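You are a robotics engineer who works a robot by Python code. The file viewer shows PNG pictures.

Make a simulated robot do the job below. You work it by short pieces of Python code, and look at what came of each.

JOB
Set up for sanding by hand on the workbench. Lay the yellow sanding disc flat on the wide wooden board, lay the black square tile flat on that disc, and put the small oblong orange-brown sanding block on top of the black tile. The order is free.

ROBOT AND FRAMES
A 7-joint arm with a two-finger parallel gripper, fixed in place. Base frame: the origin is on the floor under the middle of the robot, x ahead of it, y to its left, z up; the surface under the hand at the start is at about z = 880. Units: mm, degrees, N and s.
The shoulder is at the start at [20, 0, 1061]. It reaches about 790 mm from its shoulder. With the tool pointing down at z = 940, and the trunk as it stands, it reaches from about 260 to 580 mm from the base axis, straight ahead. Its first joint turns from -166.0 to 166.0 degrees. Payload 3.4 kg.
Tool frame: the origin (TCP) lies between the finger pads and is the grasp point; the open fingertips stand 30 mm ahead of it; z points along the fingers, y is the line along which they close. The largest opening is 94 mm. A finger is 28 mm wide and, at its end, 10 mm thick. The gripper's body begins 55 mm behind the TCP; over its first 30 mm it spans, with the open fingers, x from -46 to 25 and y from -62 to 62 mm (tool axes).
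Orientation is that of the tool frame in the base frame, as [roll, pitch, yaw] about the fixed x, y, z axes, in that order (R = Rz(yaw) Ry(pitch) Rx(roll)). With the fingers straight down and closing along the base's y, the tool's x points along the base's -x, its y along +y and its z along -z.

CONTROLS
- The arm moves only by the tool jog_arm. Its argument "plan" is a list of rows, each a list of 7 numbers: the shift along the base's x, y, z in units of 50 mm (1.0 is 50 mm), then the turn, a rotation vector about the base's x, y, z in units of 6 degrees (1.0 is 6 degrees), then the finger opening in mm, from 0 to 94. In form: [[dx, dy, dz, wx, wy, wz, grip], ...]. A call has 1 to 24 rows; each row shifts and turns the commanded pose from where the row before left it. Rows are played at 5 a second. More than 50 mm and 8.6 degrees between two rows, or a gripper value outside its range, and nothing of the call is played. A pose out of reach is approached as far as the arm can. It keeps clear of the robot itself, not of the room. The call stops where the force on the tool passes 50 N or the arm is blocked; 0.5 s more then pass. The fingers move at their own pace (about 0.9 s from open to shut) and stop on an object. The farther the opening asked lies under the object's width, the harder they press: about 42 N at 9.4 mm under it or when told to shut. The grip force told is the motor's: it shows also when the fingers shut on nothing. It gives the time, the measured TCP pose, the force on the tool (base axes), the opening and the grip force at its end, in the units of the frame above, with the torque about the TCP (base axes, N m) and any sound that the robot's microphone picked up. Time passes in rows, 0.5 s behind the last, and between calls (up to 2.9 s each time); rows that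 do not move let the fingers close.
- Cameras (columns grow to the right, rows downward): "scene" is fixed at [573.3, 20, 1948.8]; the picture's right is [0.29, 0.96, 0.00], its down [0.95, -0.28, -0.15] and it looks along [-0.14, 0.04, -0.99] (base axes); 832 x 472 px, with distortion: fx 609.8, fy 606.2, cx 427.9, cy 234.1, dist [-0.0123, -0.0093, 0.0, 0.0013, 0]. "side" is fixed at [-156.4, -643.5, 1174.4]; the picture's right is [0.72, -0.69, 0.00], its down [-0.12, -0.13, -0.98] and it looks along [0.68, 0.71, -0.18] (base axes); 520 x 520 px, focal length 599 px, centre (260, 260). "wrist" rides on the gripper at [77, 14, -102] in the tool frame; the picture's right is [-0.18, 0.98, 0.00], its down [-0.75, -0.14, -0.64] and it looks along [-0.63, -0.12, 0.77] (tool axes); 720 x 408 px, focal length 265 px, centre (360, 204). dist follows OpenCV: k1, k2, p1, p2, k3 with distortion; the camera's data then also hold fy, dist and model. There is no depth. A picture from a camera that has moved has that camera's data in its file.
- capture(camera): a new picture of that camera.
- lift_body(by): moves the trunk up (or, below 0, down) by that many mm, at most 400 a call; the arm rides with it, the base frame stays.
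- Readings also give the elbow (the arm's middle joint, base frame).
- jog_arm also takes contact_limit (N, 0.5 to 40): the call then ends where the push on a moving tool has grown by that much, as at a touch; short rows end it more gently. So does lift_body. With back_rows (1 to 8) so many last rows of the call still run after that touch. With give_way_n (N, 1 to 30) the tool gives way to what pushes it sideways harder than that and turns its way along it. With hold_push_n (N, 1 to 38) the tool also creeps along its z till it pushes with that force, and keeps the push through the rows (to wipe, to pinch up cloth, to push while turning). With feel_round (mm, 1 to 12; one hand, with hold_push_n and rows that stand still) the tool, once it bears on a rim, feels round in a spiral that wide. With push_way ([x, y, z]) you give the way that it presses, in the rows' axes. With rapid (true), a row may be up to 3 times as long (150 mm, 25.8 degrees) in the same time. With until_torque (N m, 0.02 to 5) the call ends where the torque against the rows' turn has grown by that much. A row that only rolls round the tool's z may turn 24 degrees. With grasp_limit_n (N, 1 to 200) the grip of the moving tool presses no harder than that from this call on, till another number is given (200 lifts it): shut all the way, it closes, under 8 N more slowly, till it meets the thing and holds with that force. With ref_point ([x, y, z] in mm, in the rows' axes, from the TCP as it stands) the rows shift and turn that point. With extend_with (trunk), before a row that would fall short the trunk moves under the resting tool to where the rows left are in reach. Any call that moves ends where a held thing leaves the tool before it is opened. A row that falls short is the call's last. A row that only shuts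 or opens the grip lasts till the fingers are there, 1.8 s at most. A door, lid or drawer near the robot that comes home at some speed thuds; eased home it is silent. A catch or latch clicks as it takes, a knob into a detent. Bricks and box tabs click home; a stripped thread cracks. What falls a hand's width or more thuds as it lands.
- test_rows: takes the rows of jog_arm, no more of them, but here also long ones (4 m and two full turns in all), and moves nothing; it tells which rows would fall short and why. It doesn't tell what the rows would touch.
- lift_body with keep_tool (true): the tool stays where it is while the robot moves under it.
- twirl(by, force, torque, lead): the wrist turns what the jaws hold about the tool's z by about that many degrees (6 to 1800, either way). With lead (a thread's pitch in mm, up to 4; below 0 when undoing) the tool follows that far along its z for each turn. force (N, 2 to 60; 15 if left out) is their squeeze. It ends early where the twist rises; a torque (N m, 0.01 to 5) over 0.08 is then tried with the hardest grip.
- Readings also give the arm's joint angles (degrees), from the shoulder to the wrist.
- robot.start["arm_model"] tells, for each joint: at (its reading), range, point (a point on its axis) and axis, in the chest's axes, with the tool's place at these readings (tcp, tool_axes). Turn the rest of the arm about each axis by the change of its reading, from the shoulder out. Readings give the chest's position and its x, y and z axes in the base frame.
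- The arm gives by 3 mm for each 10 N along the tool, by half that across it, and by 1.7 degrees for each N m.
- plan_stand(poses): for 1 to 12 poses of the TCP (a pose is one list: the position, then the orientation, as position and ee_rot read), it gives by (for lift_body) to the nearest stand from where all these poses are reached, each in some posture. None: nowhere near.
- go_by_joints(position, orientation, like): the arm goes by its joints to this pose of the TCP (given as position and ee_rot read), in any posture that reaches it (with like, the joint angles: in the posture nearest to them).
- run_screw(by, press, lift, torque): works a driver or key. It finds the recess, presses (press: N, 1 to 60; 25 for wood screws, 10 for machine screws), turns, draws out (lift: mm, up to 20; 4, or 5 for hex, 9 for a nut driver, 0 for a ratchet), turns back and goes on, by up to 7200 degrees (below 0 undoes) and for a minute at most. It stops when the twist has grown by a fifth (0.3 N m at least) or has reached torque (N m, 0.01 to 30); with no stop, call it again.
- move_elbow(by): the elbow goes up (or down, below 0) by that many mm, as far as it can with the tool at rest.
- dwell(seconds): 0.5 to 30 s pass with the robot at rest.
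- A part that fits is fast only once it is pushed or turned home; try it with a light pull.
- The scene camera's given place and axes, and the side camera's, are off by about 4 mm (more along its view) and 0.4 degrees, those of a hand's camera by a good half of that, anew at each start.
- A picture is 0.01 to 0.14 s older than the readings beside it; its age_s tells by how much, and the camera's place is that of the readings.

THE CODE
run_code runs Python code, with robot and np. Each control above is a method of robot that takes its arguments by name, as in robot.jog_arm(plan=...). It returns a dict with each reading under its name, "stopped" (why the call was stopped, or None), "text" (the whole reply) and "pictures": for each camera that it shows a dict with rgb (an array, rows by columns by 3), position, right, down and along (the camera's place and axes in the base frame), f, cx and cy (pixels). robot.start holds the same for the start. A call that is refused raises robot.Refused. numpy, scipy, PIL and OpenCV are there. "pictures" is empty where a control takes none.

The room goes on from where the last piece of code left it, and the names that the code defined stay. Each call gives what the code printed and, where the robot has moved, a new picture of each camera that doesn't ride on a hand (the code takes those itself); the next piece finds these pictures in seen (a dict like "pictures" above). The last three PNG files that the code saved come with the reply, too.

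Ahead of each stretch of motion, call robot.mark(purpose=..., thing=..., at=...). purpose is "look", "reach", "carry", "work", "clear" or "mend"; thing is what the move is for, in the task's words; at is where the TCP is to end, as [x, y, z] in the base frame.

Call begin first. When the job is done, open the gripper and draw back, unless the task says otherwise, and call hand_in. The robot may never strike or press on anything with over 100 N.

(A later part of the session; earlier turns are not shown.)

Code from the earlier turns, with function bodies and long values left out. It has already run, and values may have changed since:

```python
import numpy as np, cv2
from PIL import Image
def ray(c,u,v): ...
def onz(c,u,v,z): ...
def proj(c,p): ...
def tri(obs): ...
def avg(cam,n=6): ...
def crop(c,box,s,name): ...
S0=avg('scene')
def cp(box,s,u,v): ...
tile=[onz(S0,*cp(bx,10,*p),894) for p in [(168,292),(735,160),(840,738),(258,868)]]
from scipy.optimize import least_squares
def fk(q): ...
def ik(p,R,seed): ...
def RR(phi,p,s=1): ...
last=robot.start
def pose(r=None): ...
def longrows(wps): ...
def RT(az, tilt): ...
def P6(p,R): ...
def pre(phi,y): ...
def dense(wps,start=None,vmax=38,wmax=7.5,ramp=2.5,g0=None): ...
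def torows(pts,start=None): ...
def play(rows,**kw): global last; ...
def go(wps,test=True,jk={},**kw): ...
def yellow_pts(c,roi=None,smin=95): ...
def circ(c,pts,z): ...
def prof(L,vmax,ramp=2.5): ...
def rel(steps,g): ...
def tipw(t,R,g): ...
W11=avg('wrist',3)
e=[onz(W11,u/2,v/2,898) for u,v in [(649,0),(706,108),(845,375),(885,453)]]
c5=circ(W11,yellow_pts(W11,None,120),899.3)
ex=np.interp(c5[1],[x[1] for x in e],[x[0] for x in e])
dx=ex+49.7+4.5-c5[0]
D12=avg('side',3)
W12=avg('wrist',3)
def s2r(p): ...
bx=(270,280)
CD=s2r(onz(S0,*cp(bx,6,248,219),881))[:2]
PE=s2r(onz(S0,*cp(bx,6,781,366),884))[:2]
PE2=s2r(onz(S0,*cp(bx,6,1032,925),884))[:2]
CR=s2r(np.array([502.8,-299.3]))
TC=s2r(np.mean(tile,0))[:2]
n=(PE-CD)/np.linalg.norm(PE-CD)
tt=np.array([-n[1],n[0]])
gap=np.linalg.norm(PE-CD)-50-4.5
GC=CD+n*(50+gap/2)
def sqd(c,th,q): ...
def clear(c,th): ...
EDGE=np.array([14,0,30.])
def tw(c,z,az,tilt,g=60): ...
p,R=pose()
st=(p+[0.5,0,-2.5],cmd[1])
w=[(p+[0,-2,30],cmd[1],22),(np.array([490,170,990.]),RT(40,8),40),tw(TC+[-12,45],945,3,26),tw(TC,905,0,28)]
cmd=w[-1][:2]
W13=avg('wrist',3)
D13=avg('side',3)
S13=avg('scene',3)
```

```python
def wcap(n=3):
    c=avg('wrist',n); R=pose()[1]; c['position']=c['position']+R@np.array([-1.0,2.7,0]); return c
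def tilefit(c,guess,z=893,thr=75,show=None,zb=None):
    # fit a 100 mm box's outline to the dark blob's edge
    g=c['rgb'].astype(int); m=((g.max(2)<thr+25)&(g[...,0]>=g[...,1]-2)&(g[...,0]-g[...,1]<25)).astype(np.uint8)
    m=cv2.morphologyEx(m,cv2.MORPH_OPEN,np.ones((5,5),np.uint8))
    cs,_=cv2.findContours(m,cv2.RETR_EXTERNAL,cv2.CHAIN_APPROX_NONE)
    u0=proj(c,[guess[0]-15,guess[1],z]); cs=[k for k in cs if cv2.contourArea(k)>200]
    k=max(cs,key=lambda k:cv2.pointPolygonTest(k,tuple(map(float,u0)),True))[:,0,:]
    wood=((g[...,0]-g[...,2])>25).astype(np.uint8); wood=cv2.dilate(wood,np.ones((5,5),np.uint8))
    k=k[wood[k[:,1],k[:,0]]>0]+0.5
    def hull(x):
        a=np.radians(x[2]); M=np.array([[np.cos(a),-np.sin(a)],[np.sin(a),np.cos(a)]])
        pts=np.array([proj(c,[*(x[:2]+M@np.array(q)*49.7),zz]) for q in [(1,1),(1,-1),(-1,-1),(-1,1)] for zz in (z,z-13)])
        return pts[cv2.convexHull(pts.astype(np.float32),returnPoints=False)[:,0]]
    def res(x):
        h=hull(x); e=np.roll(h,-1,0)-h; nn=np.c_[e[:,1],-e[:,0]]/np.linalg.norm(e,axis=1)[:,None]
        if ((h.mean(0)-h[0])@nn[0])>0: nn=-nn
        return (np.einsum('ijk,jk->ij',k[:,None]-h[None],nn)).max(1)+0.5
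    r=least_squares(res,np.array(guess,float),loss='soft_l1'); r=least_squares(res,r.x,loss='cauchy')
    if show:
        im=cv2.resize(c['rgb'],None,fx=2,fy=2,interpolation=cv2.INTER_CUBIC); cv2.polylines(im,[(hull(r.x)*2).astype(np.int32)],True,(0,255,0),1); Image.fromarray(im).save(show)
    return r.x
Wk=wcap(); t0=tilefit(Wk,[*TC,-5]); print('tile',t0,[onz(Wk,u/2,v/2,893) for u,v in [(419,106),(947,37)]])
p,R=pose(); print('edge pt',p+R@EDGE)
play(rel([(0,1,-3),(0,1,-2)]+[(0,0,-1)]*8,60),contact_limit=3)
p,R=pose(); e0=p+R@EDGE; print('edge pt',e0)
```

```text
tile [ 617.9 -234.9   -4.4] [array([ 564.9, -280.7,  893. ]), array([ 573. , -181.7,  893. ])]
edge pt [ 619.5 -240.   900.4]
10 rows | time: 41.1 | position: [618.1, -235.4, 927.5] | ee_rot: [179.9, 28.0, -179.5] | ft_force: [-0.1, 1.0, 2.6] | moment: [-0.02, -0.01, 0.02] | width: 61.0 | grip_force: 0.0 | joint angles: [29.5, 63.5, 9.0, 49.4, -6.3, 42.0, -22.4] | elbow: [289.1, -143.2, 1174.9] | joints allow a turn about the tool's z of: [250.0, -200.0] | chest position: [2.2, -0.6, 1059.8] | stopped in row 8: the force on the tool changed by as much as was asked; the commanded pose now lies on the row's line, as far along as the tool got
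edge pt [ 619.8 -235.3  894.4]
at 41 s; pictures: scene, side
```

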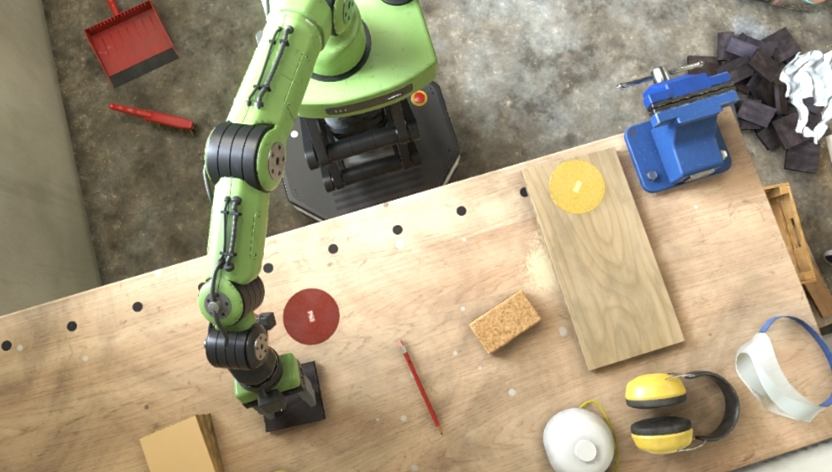

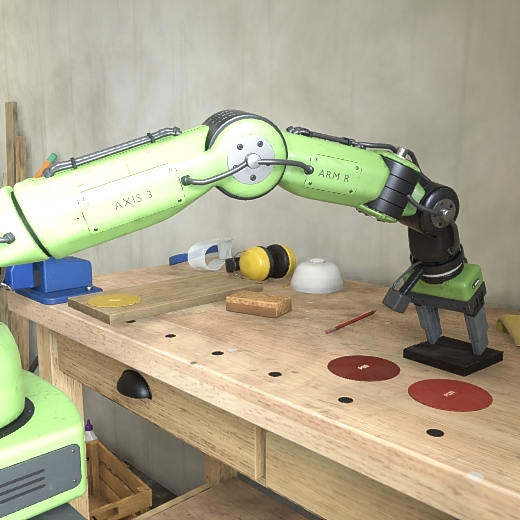

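```python
AZ,TILT=0,28
def slide(path,F=10,vmax=14,pre=0,g=60):
    # path: (dx,dy from here, az, tilt) of the fingertips' edge
    global AZ,TILT
    p,R=pose(); e=p+R@EDGE
    s=tw(e[:2],e[2],AZ,TILT,g)
    w=[tw(e[:2]+np.array(d),e[2],a,t,g) for d,a,t in path]
    rows=torows(dense(w,start=s[:2],vmax=vmax,wmax=4,g0=g),start=s[:2])
    if pre: rows=rel([(0,0,-pre),(0,0,0)],g)+rows
    t=robot.test_rows(plan=rows[:24])['text']
    if 'every row' not in t: print('NOT MOVED',t); return
    play(rows,hold_push_n=F,push_way=[0,0,-1]); AZ,TILT=path[-1][1:]
robot.mark(purpose='work',thing='black square tile',at=[623,-140,927])
slide([((7,40),-11,28),((9,72),-21,28),((5,95),-27,28)],pre=1.5)
Wk=wcap(); p,R=pose(); e1=p+R@EDGE; t1=tilefit(Wk,[*e1[:2],-31],show='w.png'); print('edge',e1,'tile',t1,clear(t1[:2],t1[2]))
Sk=avg('scene',3); crop(Sk,(250,280,450,440),6,'c.png')
```

```text
11 rows | time: 43.6 | position: [623.5, -143.0, 927.4] | ee_rot: [-179.9, 28.9, 153.0] | ft_force: [-0.2, -3.9, 9.6] | moment: [0.02, -0.08, 0.03] | width: 60.9 | grip_force: 0.1 | joint angles: [12.5, 56.6, 9.0, 64.6, 18.5, 29.6, 4.3] | elbow: [303.9, -57.6, 1208.1] | joints allow a turn about the tool's z of: [240.0, -270.0] | chest position: [1.3, -0.3, 1059.5]
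edge [ 625.5 -144.1  894.4] tile [ 622.9 -143.1  -30.8] [ 8.2 99.9 40.5]
at 44 s; pictures: scene, side, w.png, c.png
```

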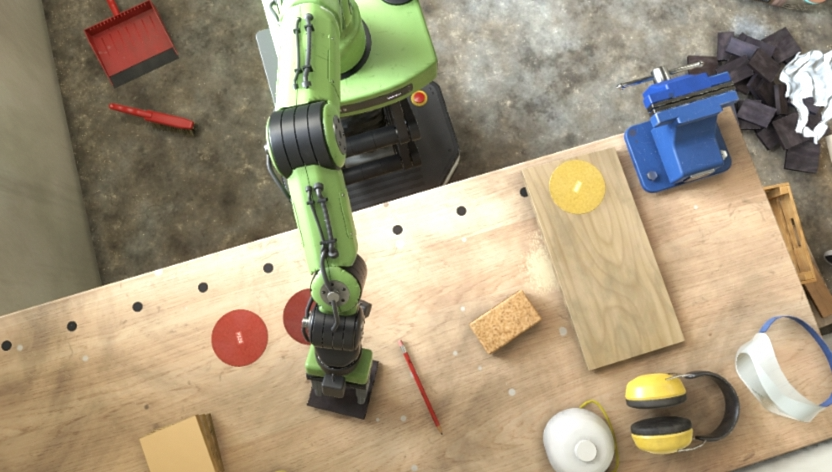

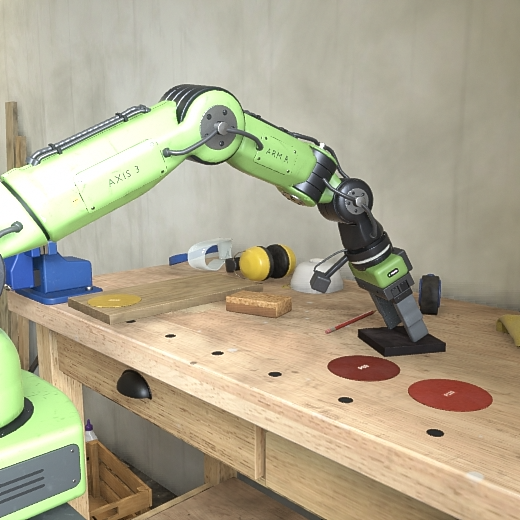

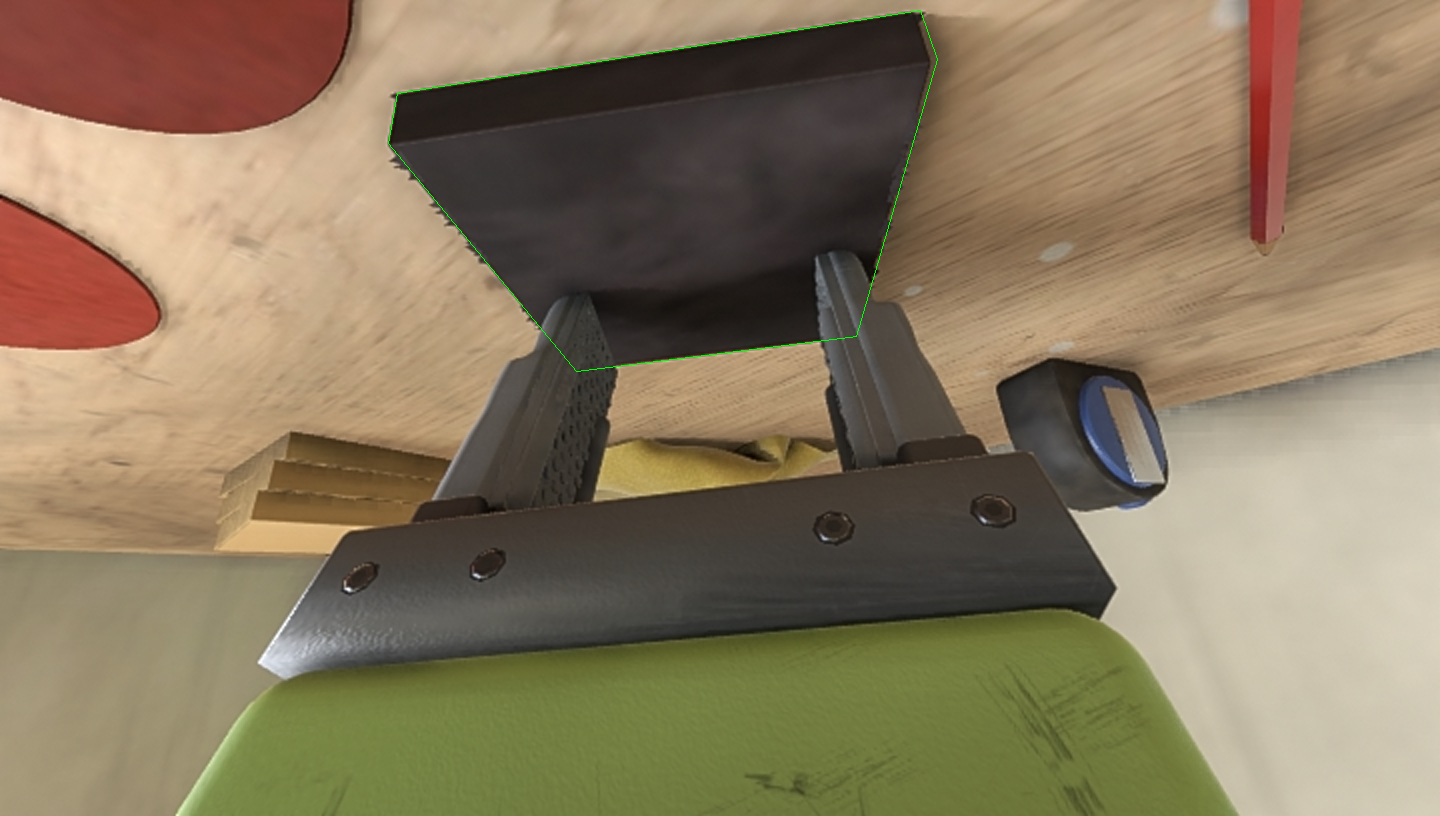

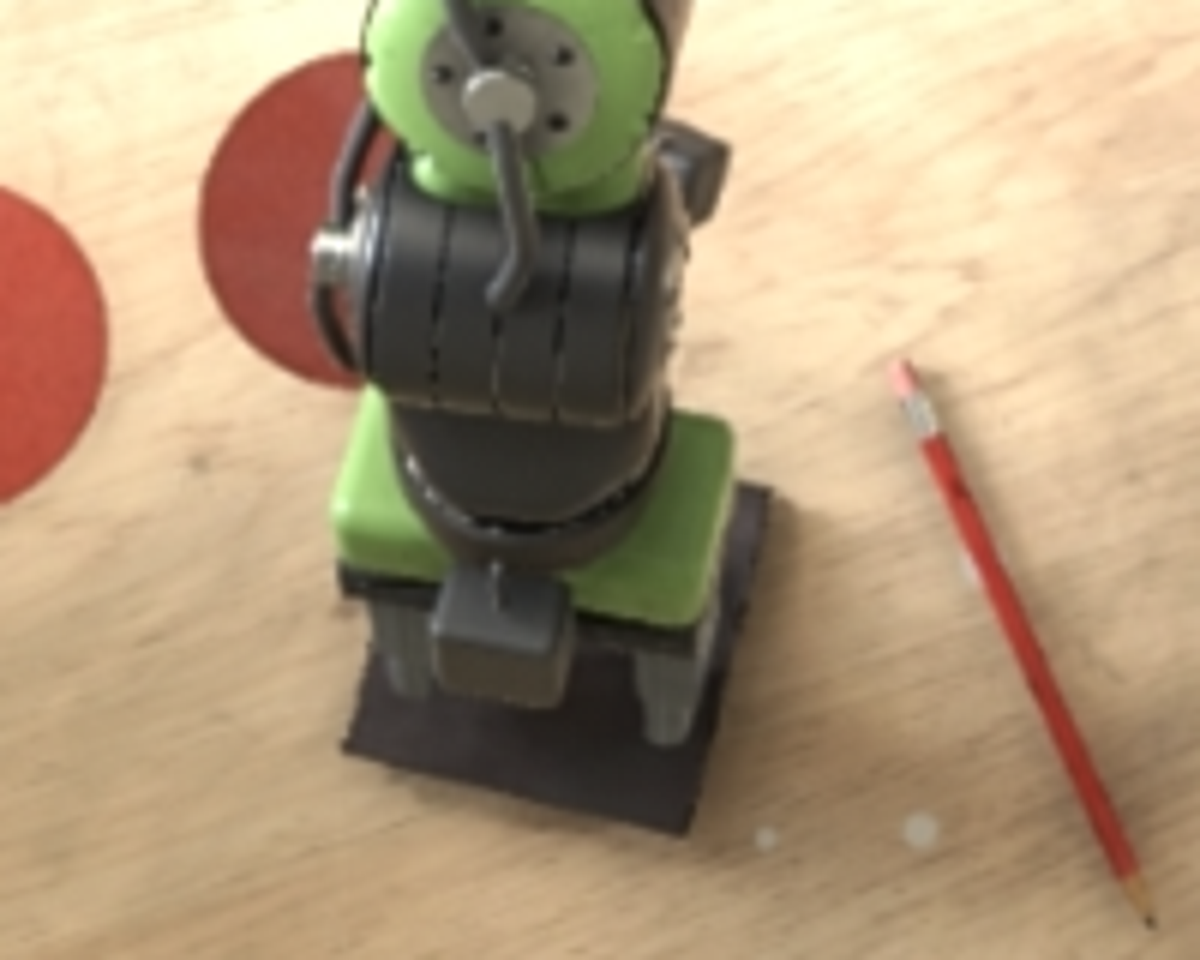

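```python
k=[s2r(onz(Sk,*cp((250,280),6,*q),894))[:2] for q in [(768,487),(688,835),(342,750)]]
tc=(k[0]+k[2])/2; print(k,tc,np.degrees(np.arctan2(*(k[1]-k[0])[::-1])),np.degrees(np.arctan2(*(k[1]-k[2])[::-1])),np.linalg.norm(k[1]-k[0]),np.linalg.norm(k[1]-k[2]))
print('n,t offsets',(tc-GC)@n,(tc-GC)@tt)
Q=np.array([onz(Wk,u/2,v/2,881)[:2] for u,v in [(0,98),(100,124),(200,132),(290,110),(335,68),(354,0)]]); print(np.linalg.norm(Q-CD,axis=1))
robot.mark(purpose='work',thing='black square tile',at=[585,-103,927])
slide([(GC-84*tt-5*n-tc,-27.5,28),(GC-68*tt-tc,-28,28),(GC-38*tt-tc,-28,27)],vmax=12)
Wk=wcap(); p,R=pose(); e1=p+R@EDGE; t1=tilefit(Wk,[*e1[:2],-31],z=894,show='w.png'); print('edge',e1,'tile',t1,clear(t1[:2],t1[2]))
Sk=avg('scene',3); crop(Sk,(250,280,450,440),6,'c.png'); Dk=avg('side',3); crop(Dk,(300,280,460,400),8,'b.png')
```

```text
[array([604.5, -78. ]), array([ 691.4, -126.4]), array([ 640.8, -214.2])] [ 622.6 -146.1] -29.156816496055164 60.05663189049363 99.52130716097591 101.28783934491075
n,t offsets -17.101318779071683 -94.07807568152586
[44.2 44.8 45.3 46.9 48.8 50.7]
7 rows | time: 45.4 | position: [587.9, -97.0, 927.0] | ee_rot: [-179.9, 28.0, 152.1] | ft_force: [3.7, -2.7, 10.8] | moment: [0.0, -0.16, -0.02] | width: 61.2 | grip_force: 0.1 | joint angles: [9.8, 49.5, 11.8, 80.3, 21.6, 22.5, 10.4] | elbow: [282.7, -37.8, 1242.6] | joints allow a turn about the tool's z of: [200.0, -240.0] | chest position: [1.5, -0.2, 1059.5]
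edge [589.4 -97.9 893.9] tile [586.3 -97.7 -31.3] [  8.4 119.9  -0.6]
at 45 s; pictures: scene, side, w.png, c.png, b.png
```

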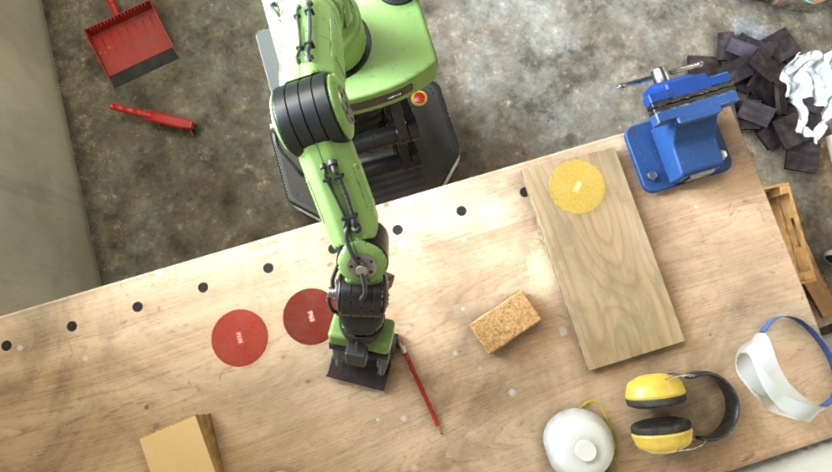

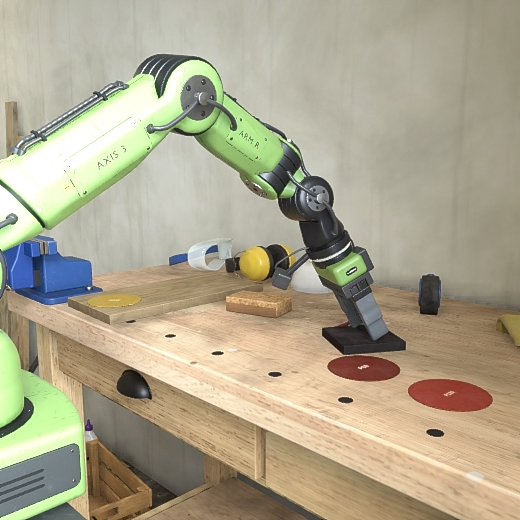

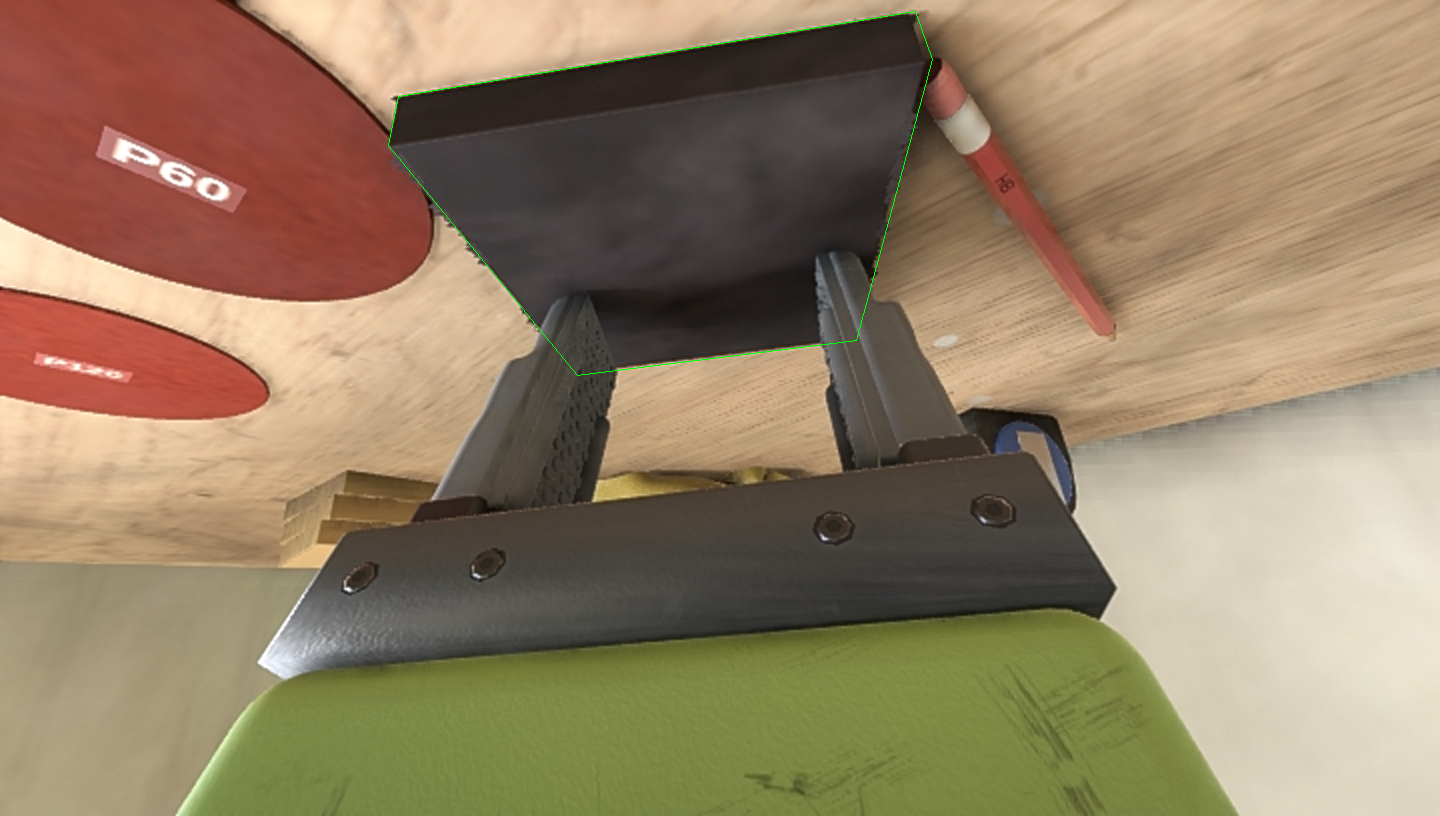

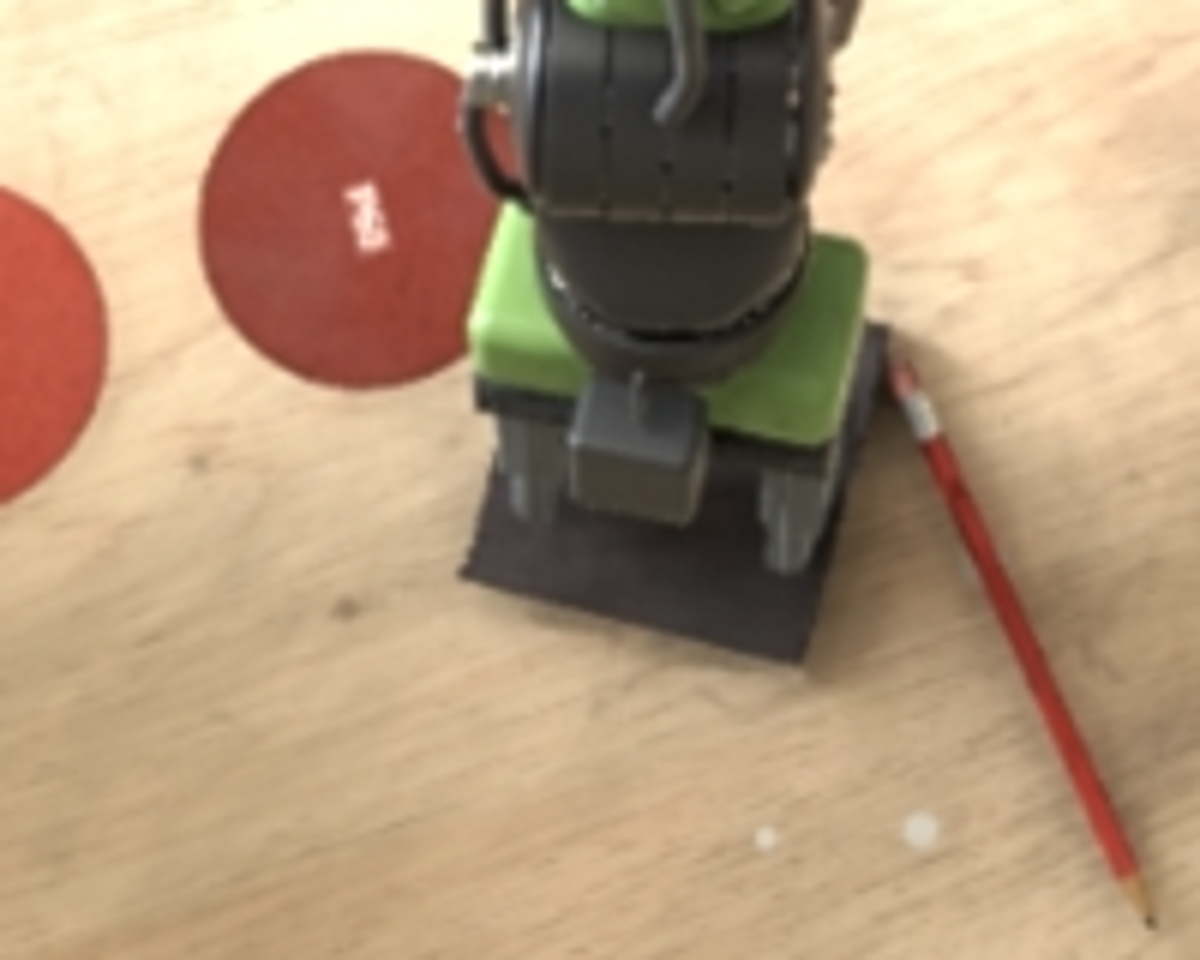

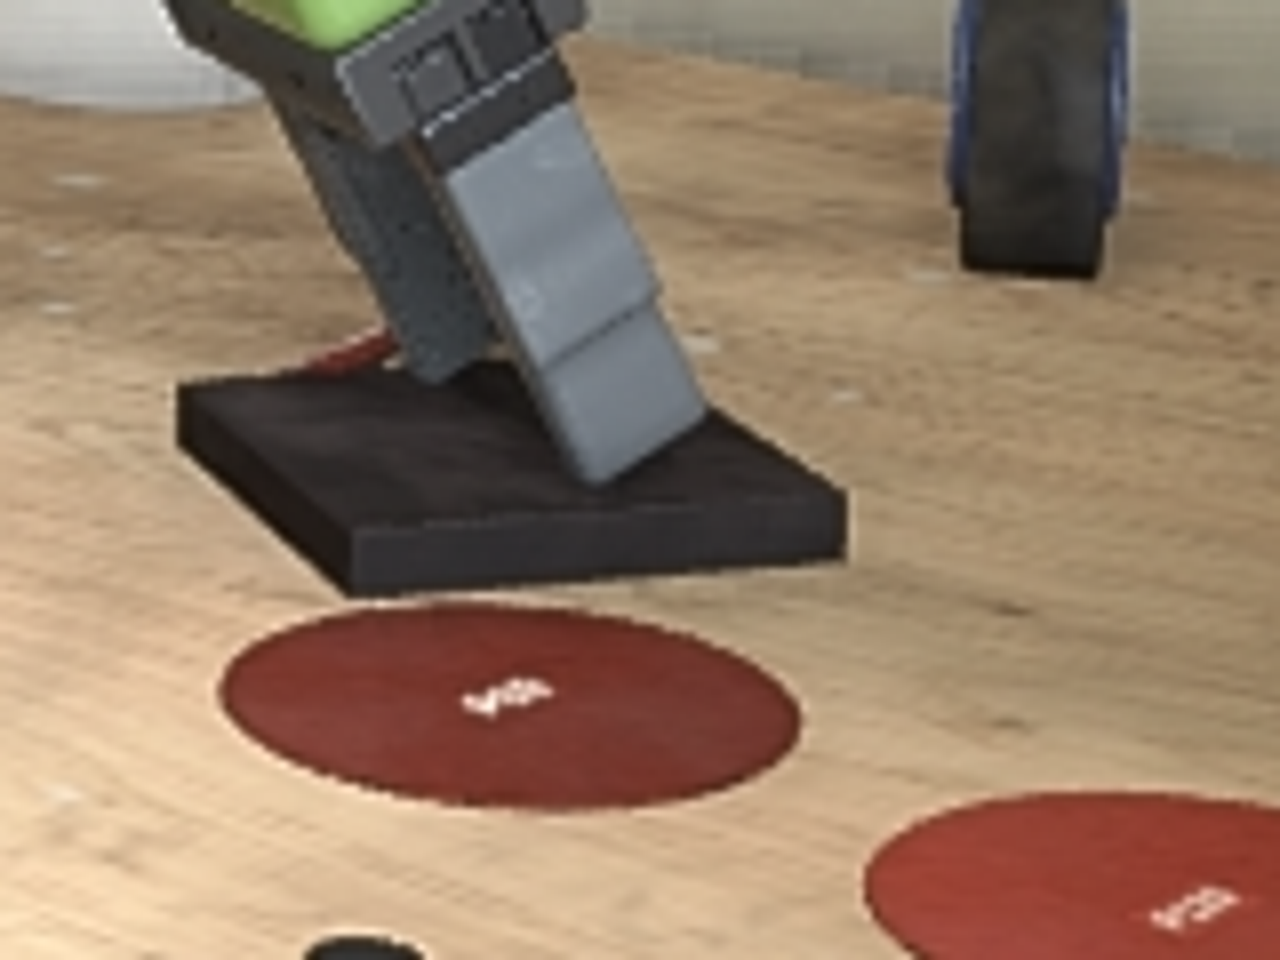

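```python
k=[s2r(onz(Sk,*cp((250,280),6,*q),894))[:2] for q in [(887,325),(800,665),(460,577)]]
tc=(k[0]+k[2])/2; a1=np.degrees(np.arctan2(*(k[1]-k[0])[::-1])); print(tc,a1,np.degrees(np.arctan2(*(k[1]-k[2])[::-1]))-90,(tc-GC)@n,(tc-GC)@tt,clear(tc,-30.3))
path=[(GC-20*tt-0.8*n,-28.5,26),(GC+25*tt-1*n,-29,24),(GC+72*tt-1*n,-29,22),(np.array([440,5.]),-19,18),(np.array([392,90.]),-3,14),(np.array([361,157.]),8.5,11)]
for c,a,t in path: print(c,clear(c,a-2.4))
robot.mark(purpose='work',thing='black square tile',at=[372,158,926])
slide([(c-tc,a,t) for c,a,t in path],vmax=16)
Wk=wcap(); p,R=pose(); e1=p+R@EDGE; print('edge',e1)
crop(Wk,(0,0,720,408),2,'w.png')
Sk=avg('scene',3); crop(Sk,(400,100,560,260),6,'c.png'); Dk=avg('side',3); crop(Dk,(60,260,220,380),8,'b.png')
```

```text
[ 586.9 -100.8] -30.736169272688507 -30.761498103455658 2.491973320137387 -39.82755070837514 [  5.3 117.9   2.4]
[568.3 -93.2] [  2.8 114.7   5. ]
[529.9 -69.6] [  3.1 119.8   4.7]
[490.  -44.9] [  7.5 137.5  19.6]
[440.   5.] [ 64.1 192.8  91.8]
[392.  90.] [164.3 291.8 156. ]
[361. 157.] [244.2 371.4 216.2]
24 rows | time: 50.6 | position: [369.0, 160.5, 926.2] | ee_rot: [-179.9, 11.5, -171.5] | ft_force: [1.0, -4.5, 11.9] | moment: [-0.06, 0.01, -0.03] | width: 61.0 | grip_force: 0.2 | joint angles: [-8.8, 30.3, 28.1, 120.6, 19.7, 20.0, 15.2] | elbow: [206.8, 41.8, 1322.7] | joints allow a turn about the tool's z of: [160.0, -190.0] | chest position: [0.8, 0.0, 1059.5]
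edge [361.4 159.3 894. ]
at 51 s; pictures: scene, side, w.png, c.png, b.png
```

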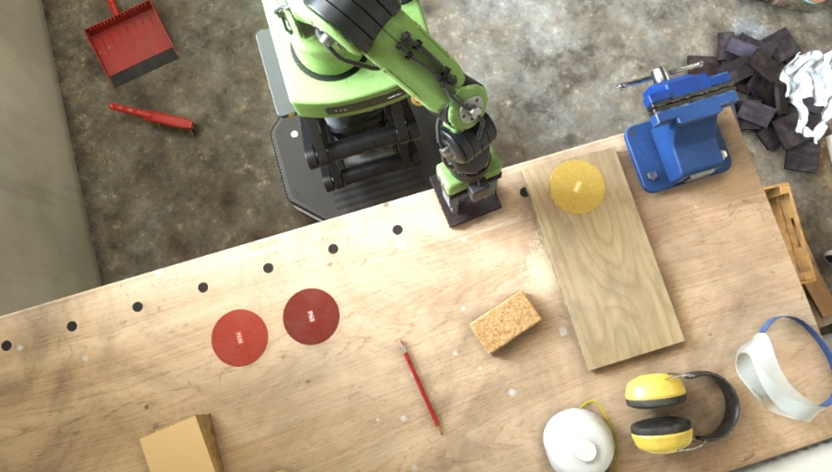

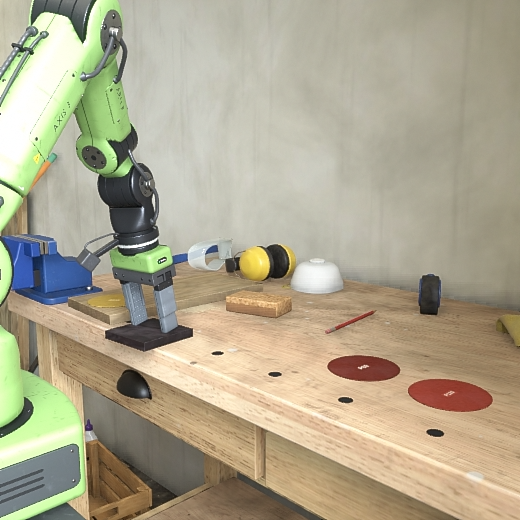

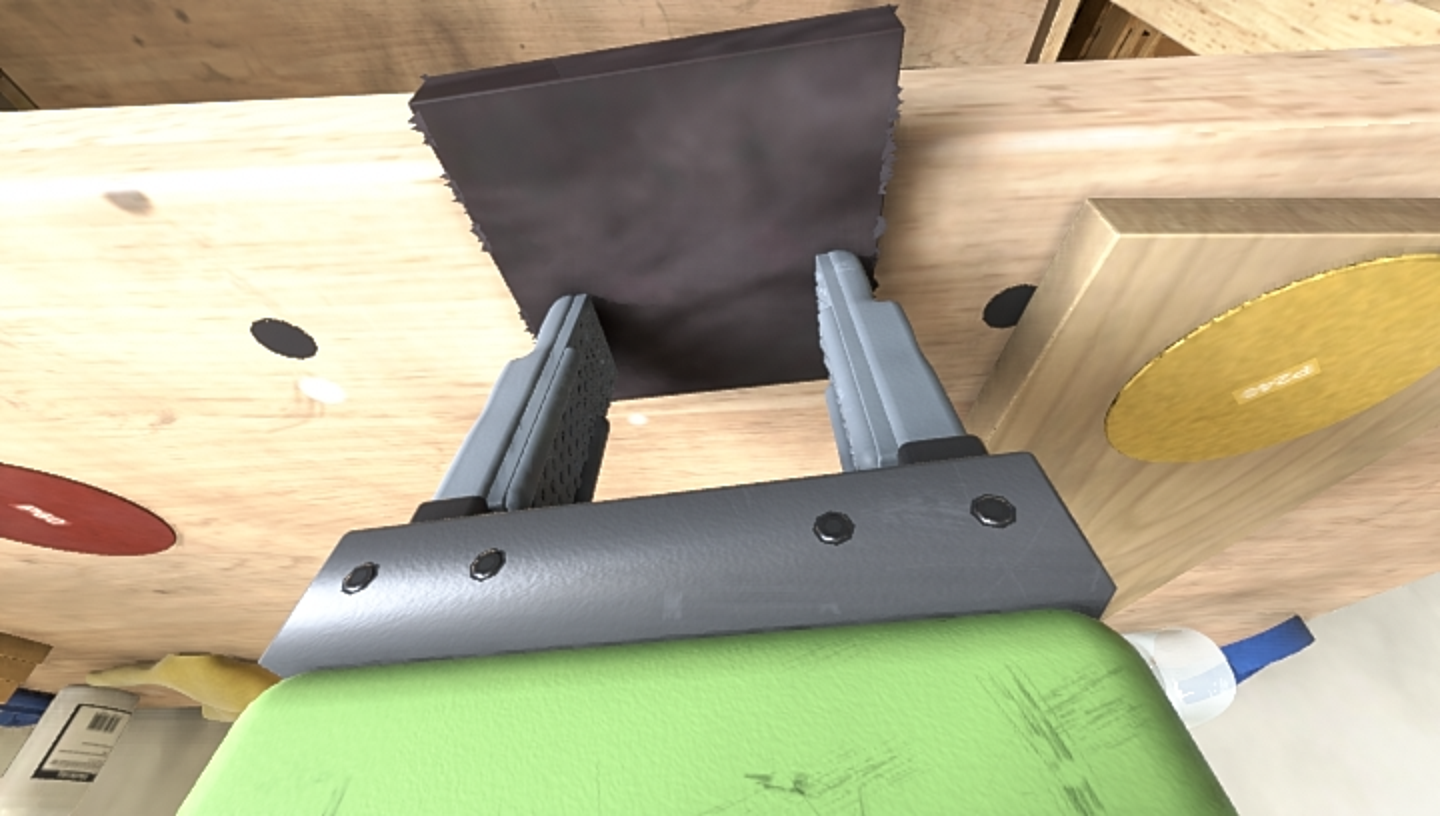

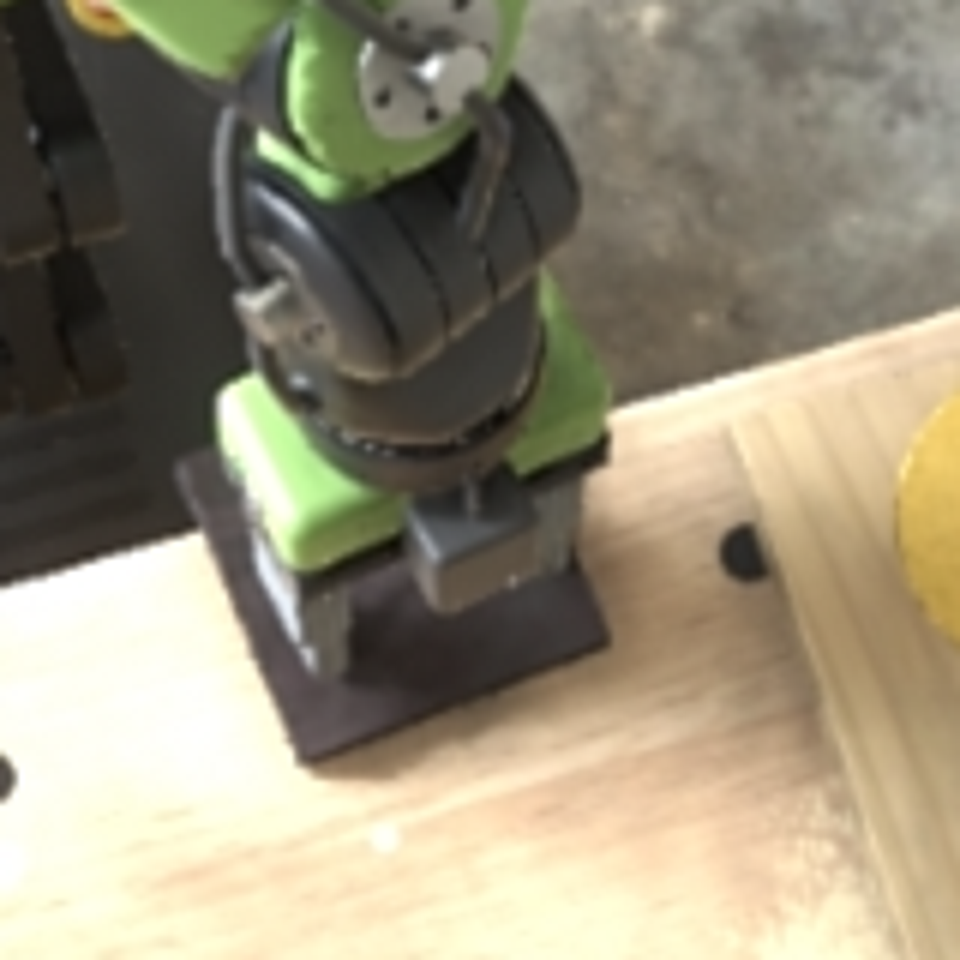

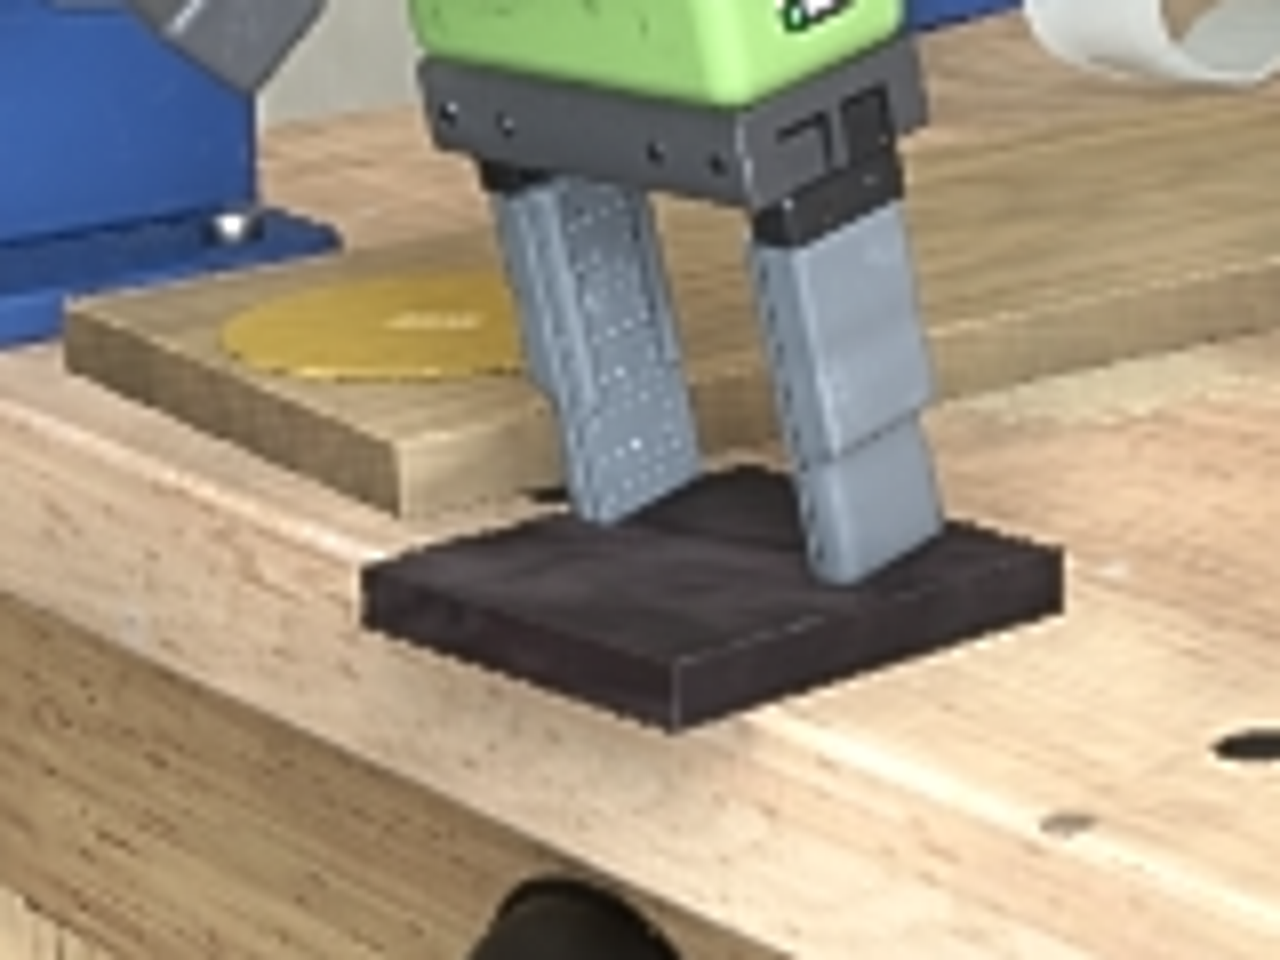

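```python
k=[onz(Sk,*cp((400,100),6,*q),894)[:2]+[-7.3,5.5] for q in [(174,467),(303,765),(609,640)]]
tc=(k[0]+k[2])/2; a1=np.degrees(np.arctan2(*(k[1]-k[0])[::-1])); a2=np.degrees(np.arctan2(*(k[2]-k[1])[::-1]))-90
corner=k[0]+k[2]-k[1]
print(tc,a1,a2,corner,[onz(Wk,u/2,v/2,894) for u,v in [(411,104),(903,27)]])
PHI=-39; Rh=RR(PHI,0,-1); f=Rh[:,2]
T=np.array([*corner,887.3])+21*f; print(T)
p,R=pose(); st=(p+[0,0,-2.5],RT(AZ,TILT))
w=[(p+[0,0,12],RT(AZ+2,TILT-1),58)]+[tipw(T-b*f+[0,0,u],RR(ph,pp,-1),g) for ph,pp,b,u,g in [(-55,70,-35,42,40),(-41,42,5,46,32),(PHI,20,28,34,32),(PHI,6,30,7,32),(PHI,0,28,0,32)]]
robot.mark(purpose='reach',thing='black square tile',at=[float(x) for x in T-30*f])
r=go(w,start=st,wmax=7)
if r:
    cmd=(w[-1][0],w[-1][1]); print(cmd[0])
    W7=wcap();D7=avg('side',3);S7=avg('scene',3)
    crop(W7,(0,0,720,408),2,'w.png');crop(D7,(20,260,180,380),8,'b.png');crop(S7,(400,100,560,230),8,'c.png')
```

```text
[362.2 155.1] 6.11958493177238 5.916097779137857 [308.8 198.3] [array([314.7, 105.1, 894. ]), array([306. , 202.8, 894. ])]
[325.1 185.1 887.3]
18 rows | time: 54.7 | position: [277.6, 223.7, 883.5] | ee_rot: [-90.3, -0.1, -129.2] | ft_force: [-0.9, 0.1, -0.3] | moment: [0.01, -0.03, 0.04] | width: 33.0 | grip_force: 0.1 | joint angles: [-92.7, 82.1, -11.3, 100.6, 76.4, 39.8, 3.5] | elbow: [13.4, 323.3, 1072.8] | joints allow a turn about the tool's z of: [170.0, -10.0] | chest position: [0.5, 2.1, 1060.6]
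[280.  221.6 887.3]
at 55 s; pictures: scene, side, w.png, b.png, c.png
```

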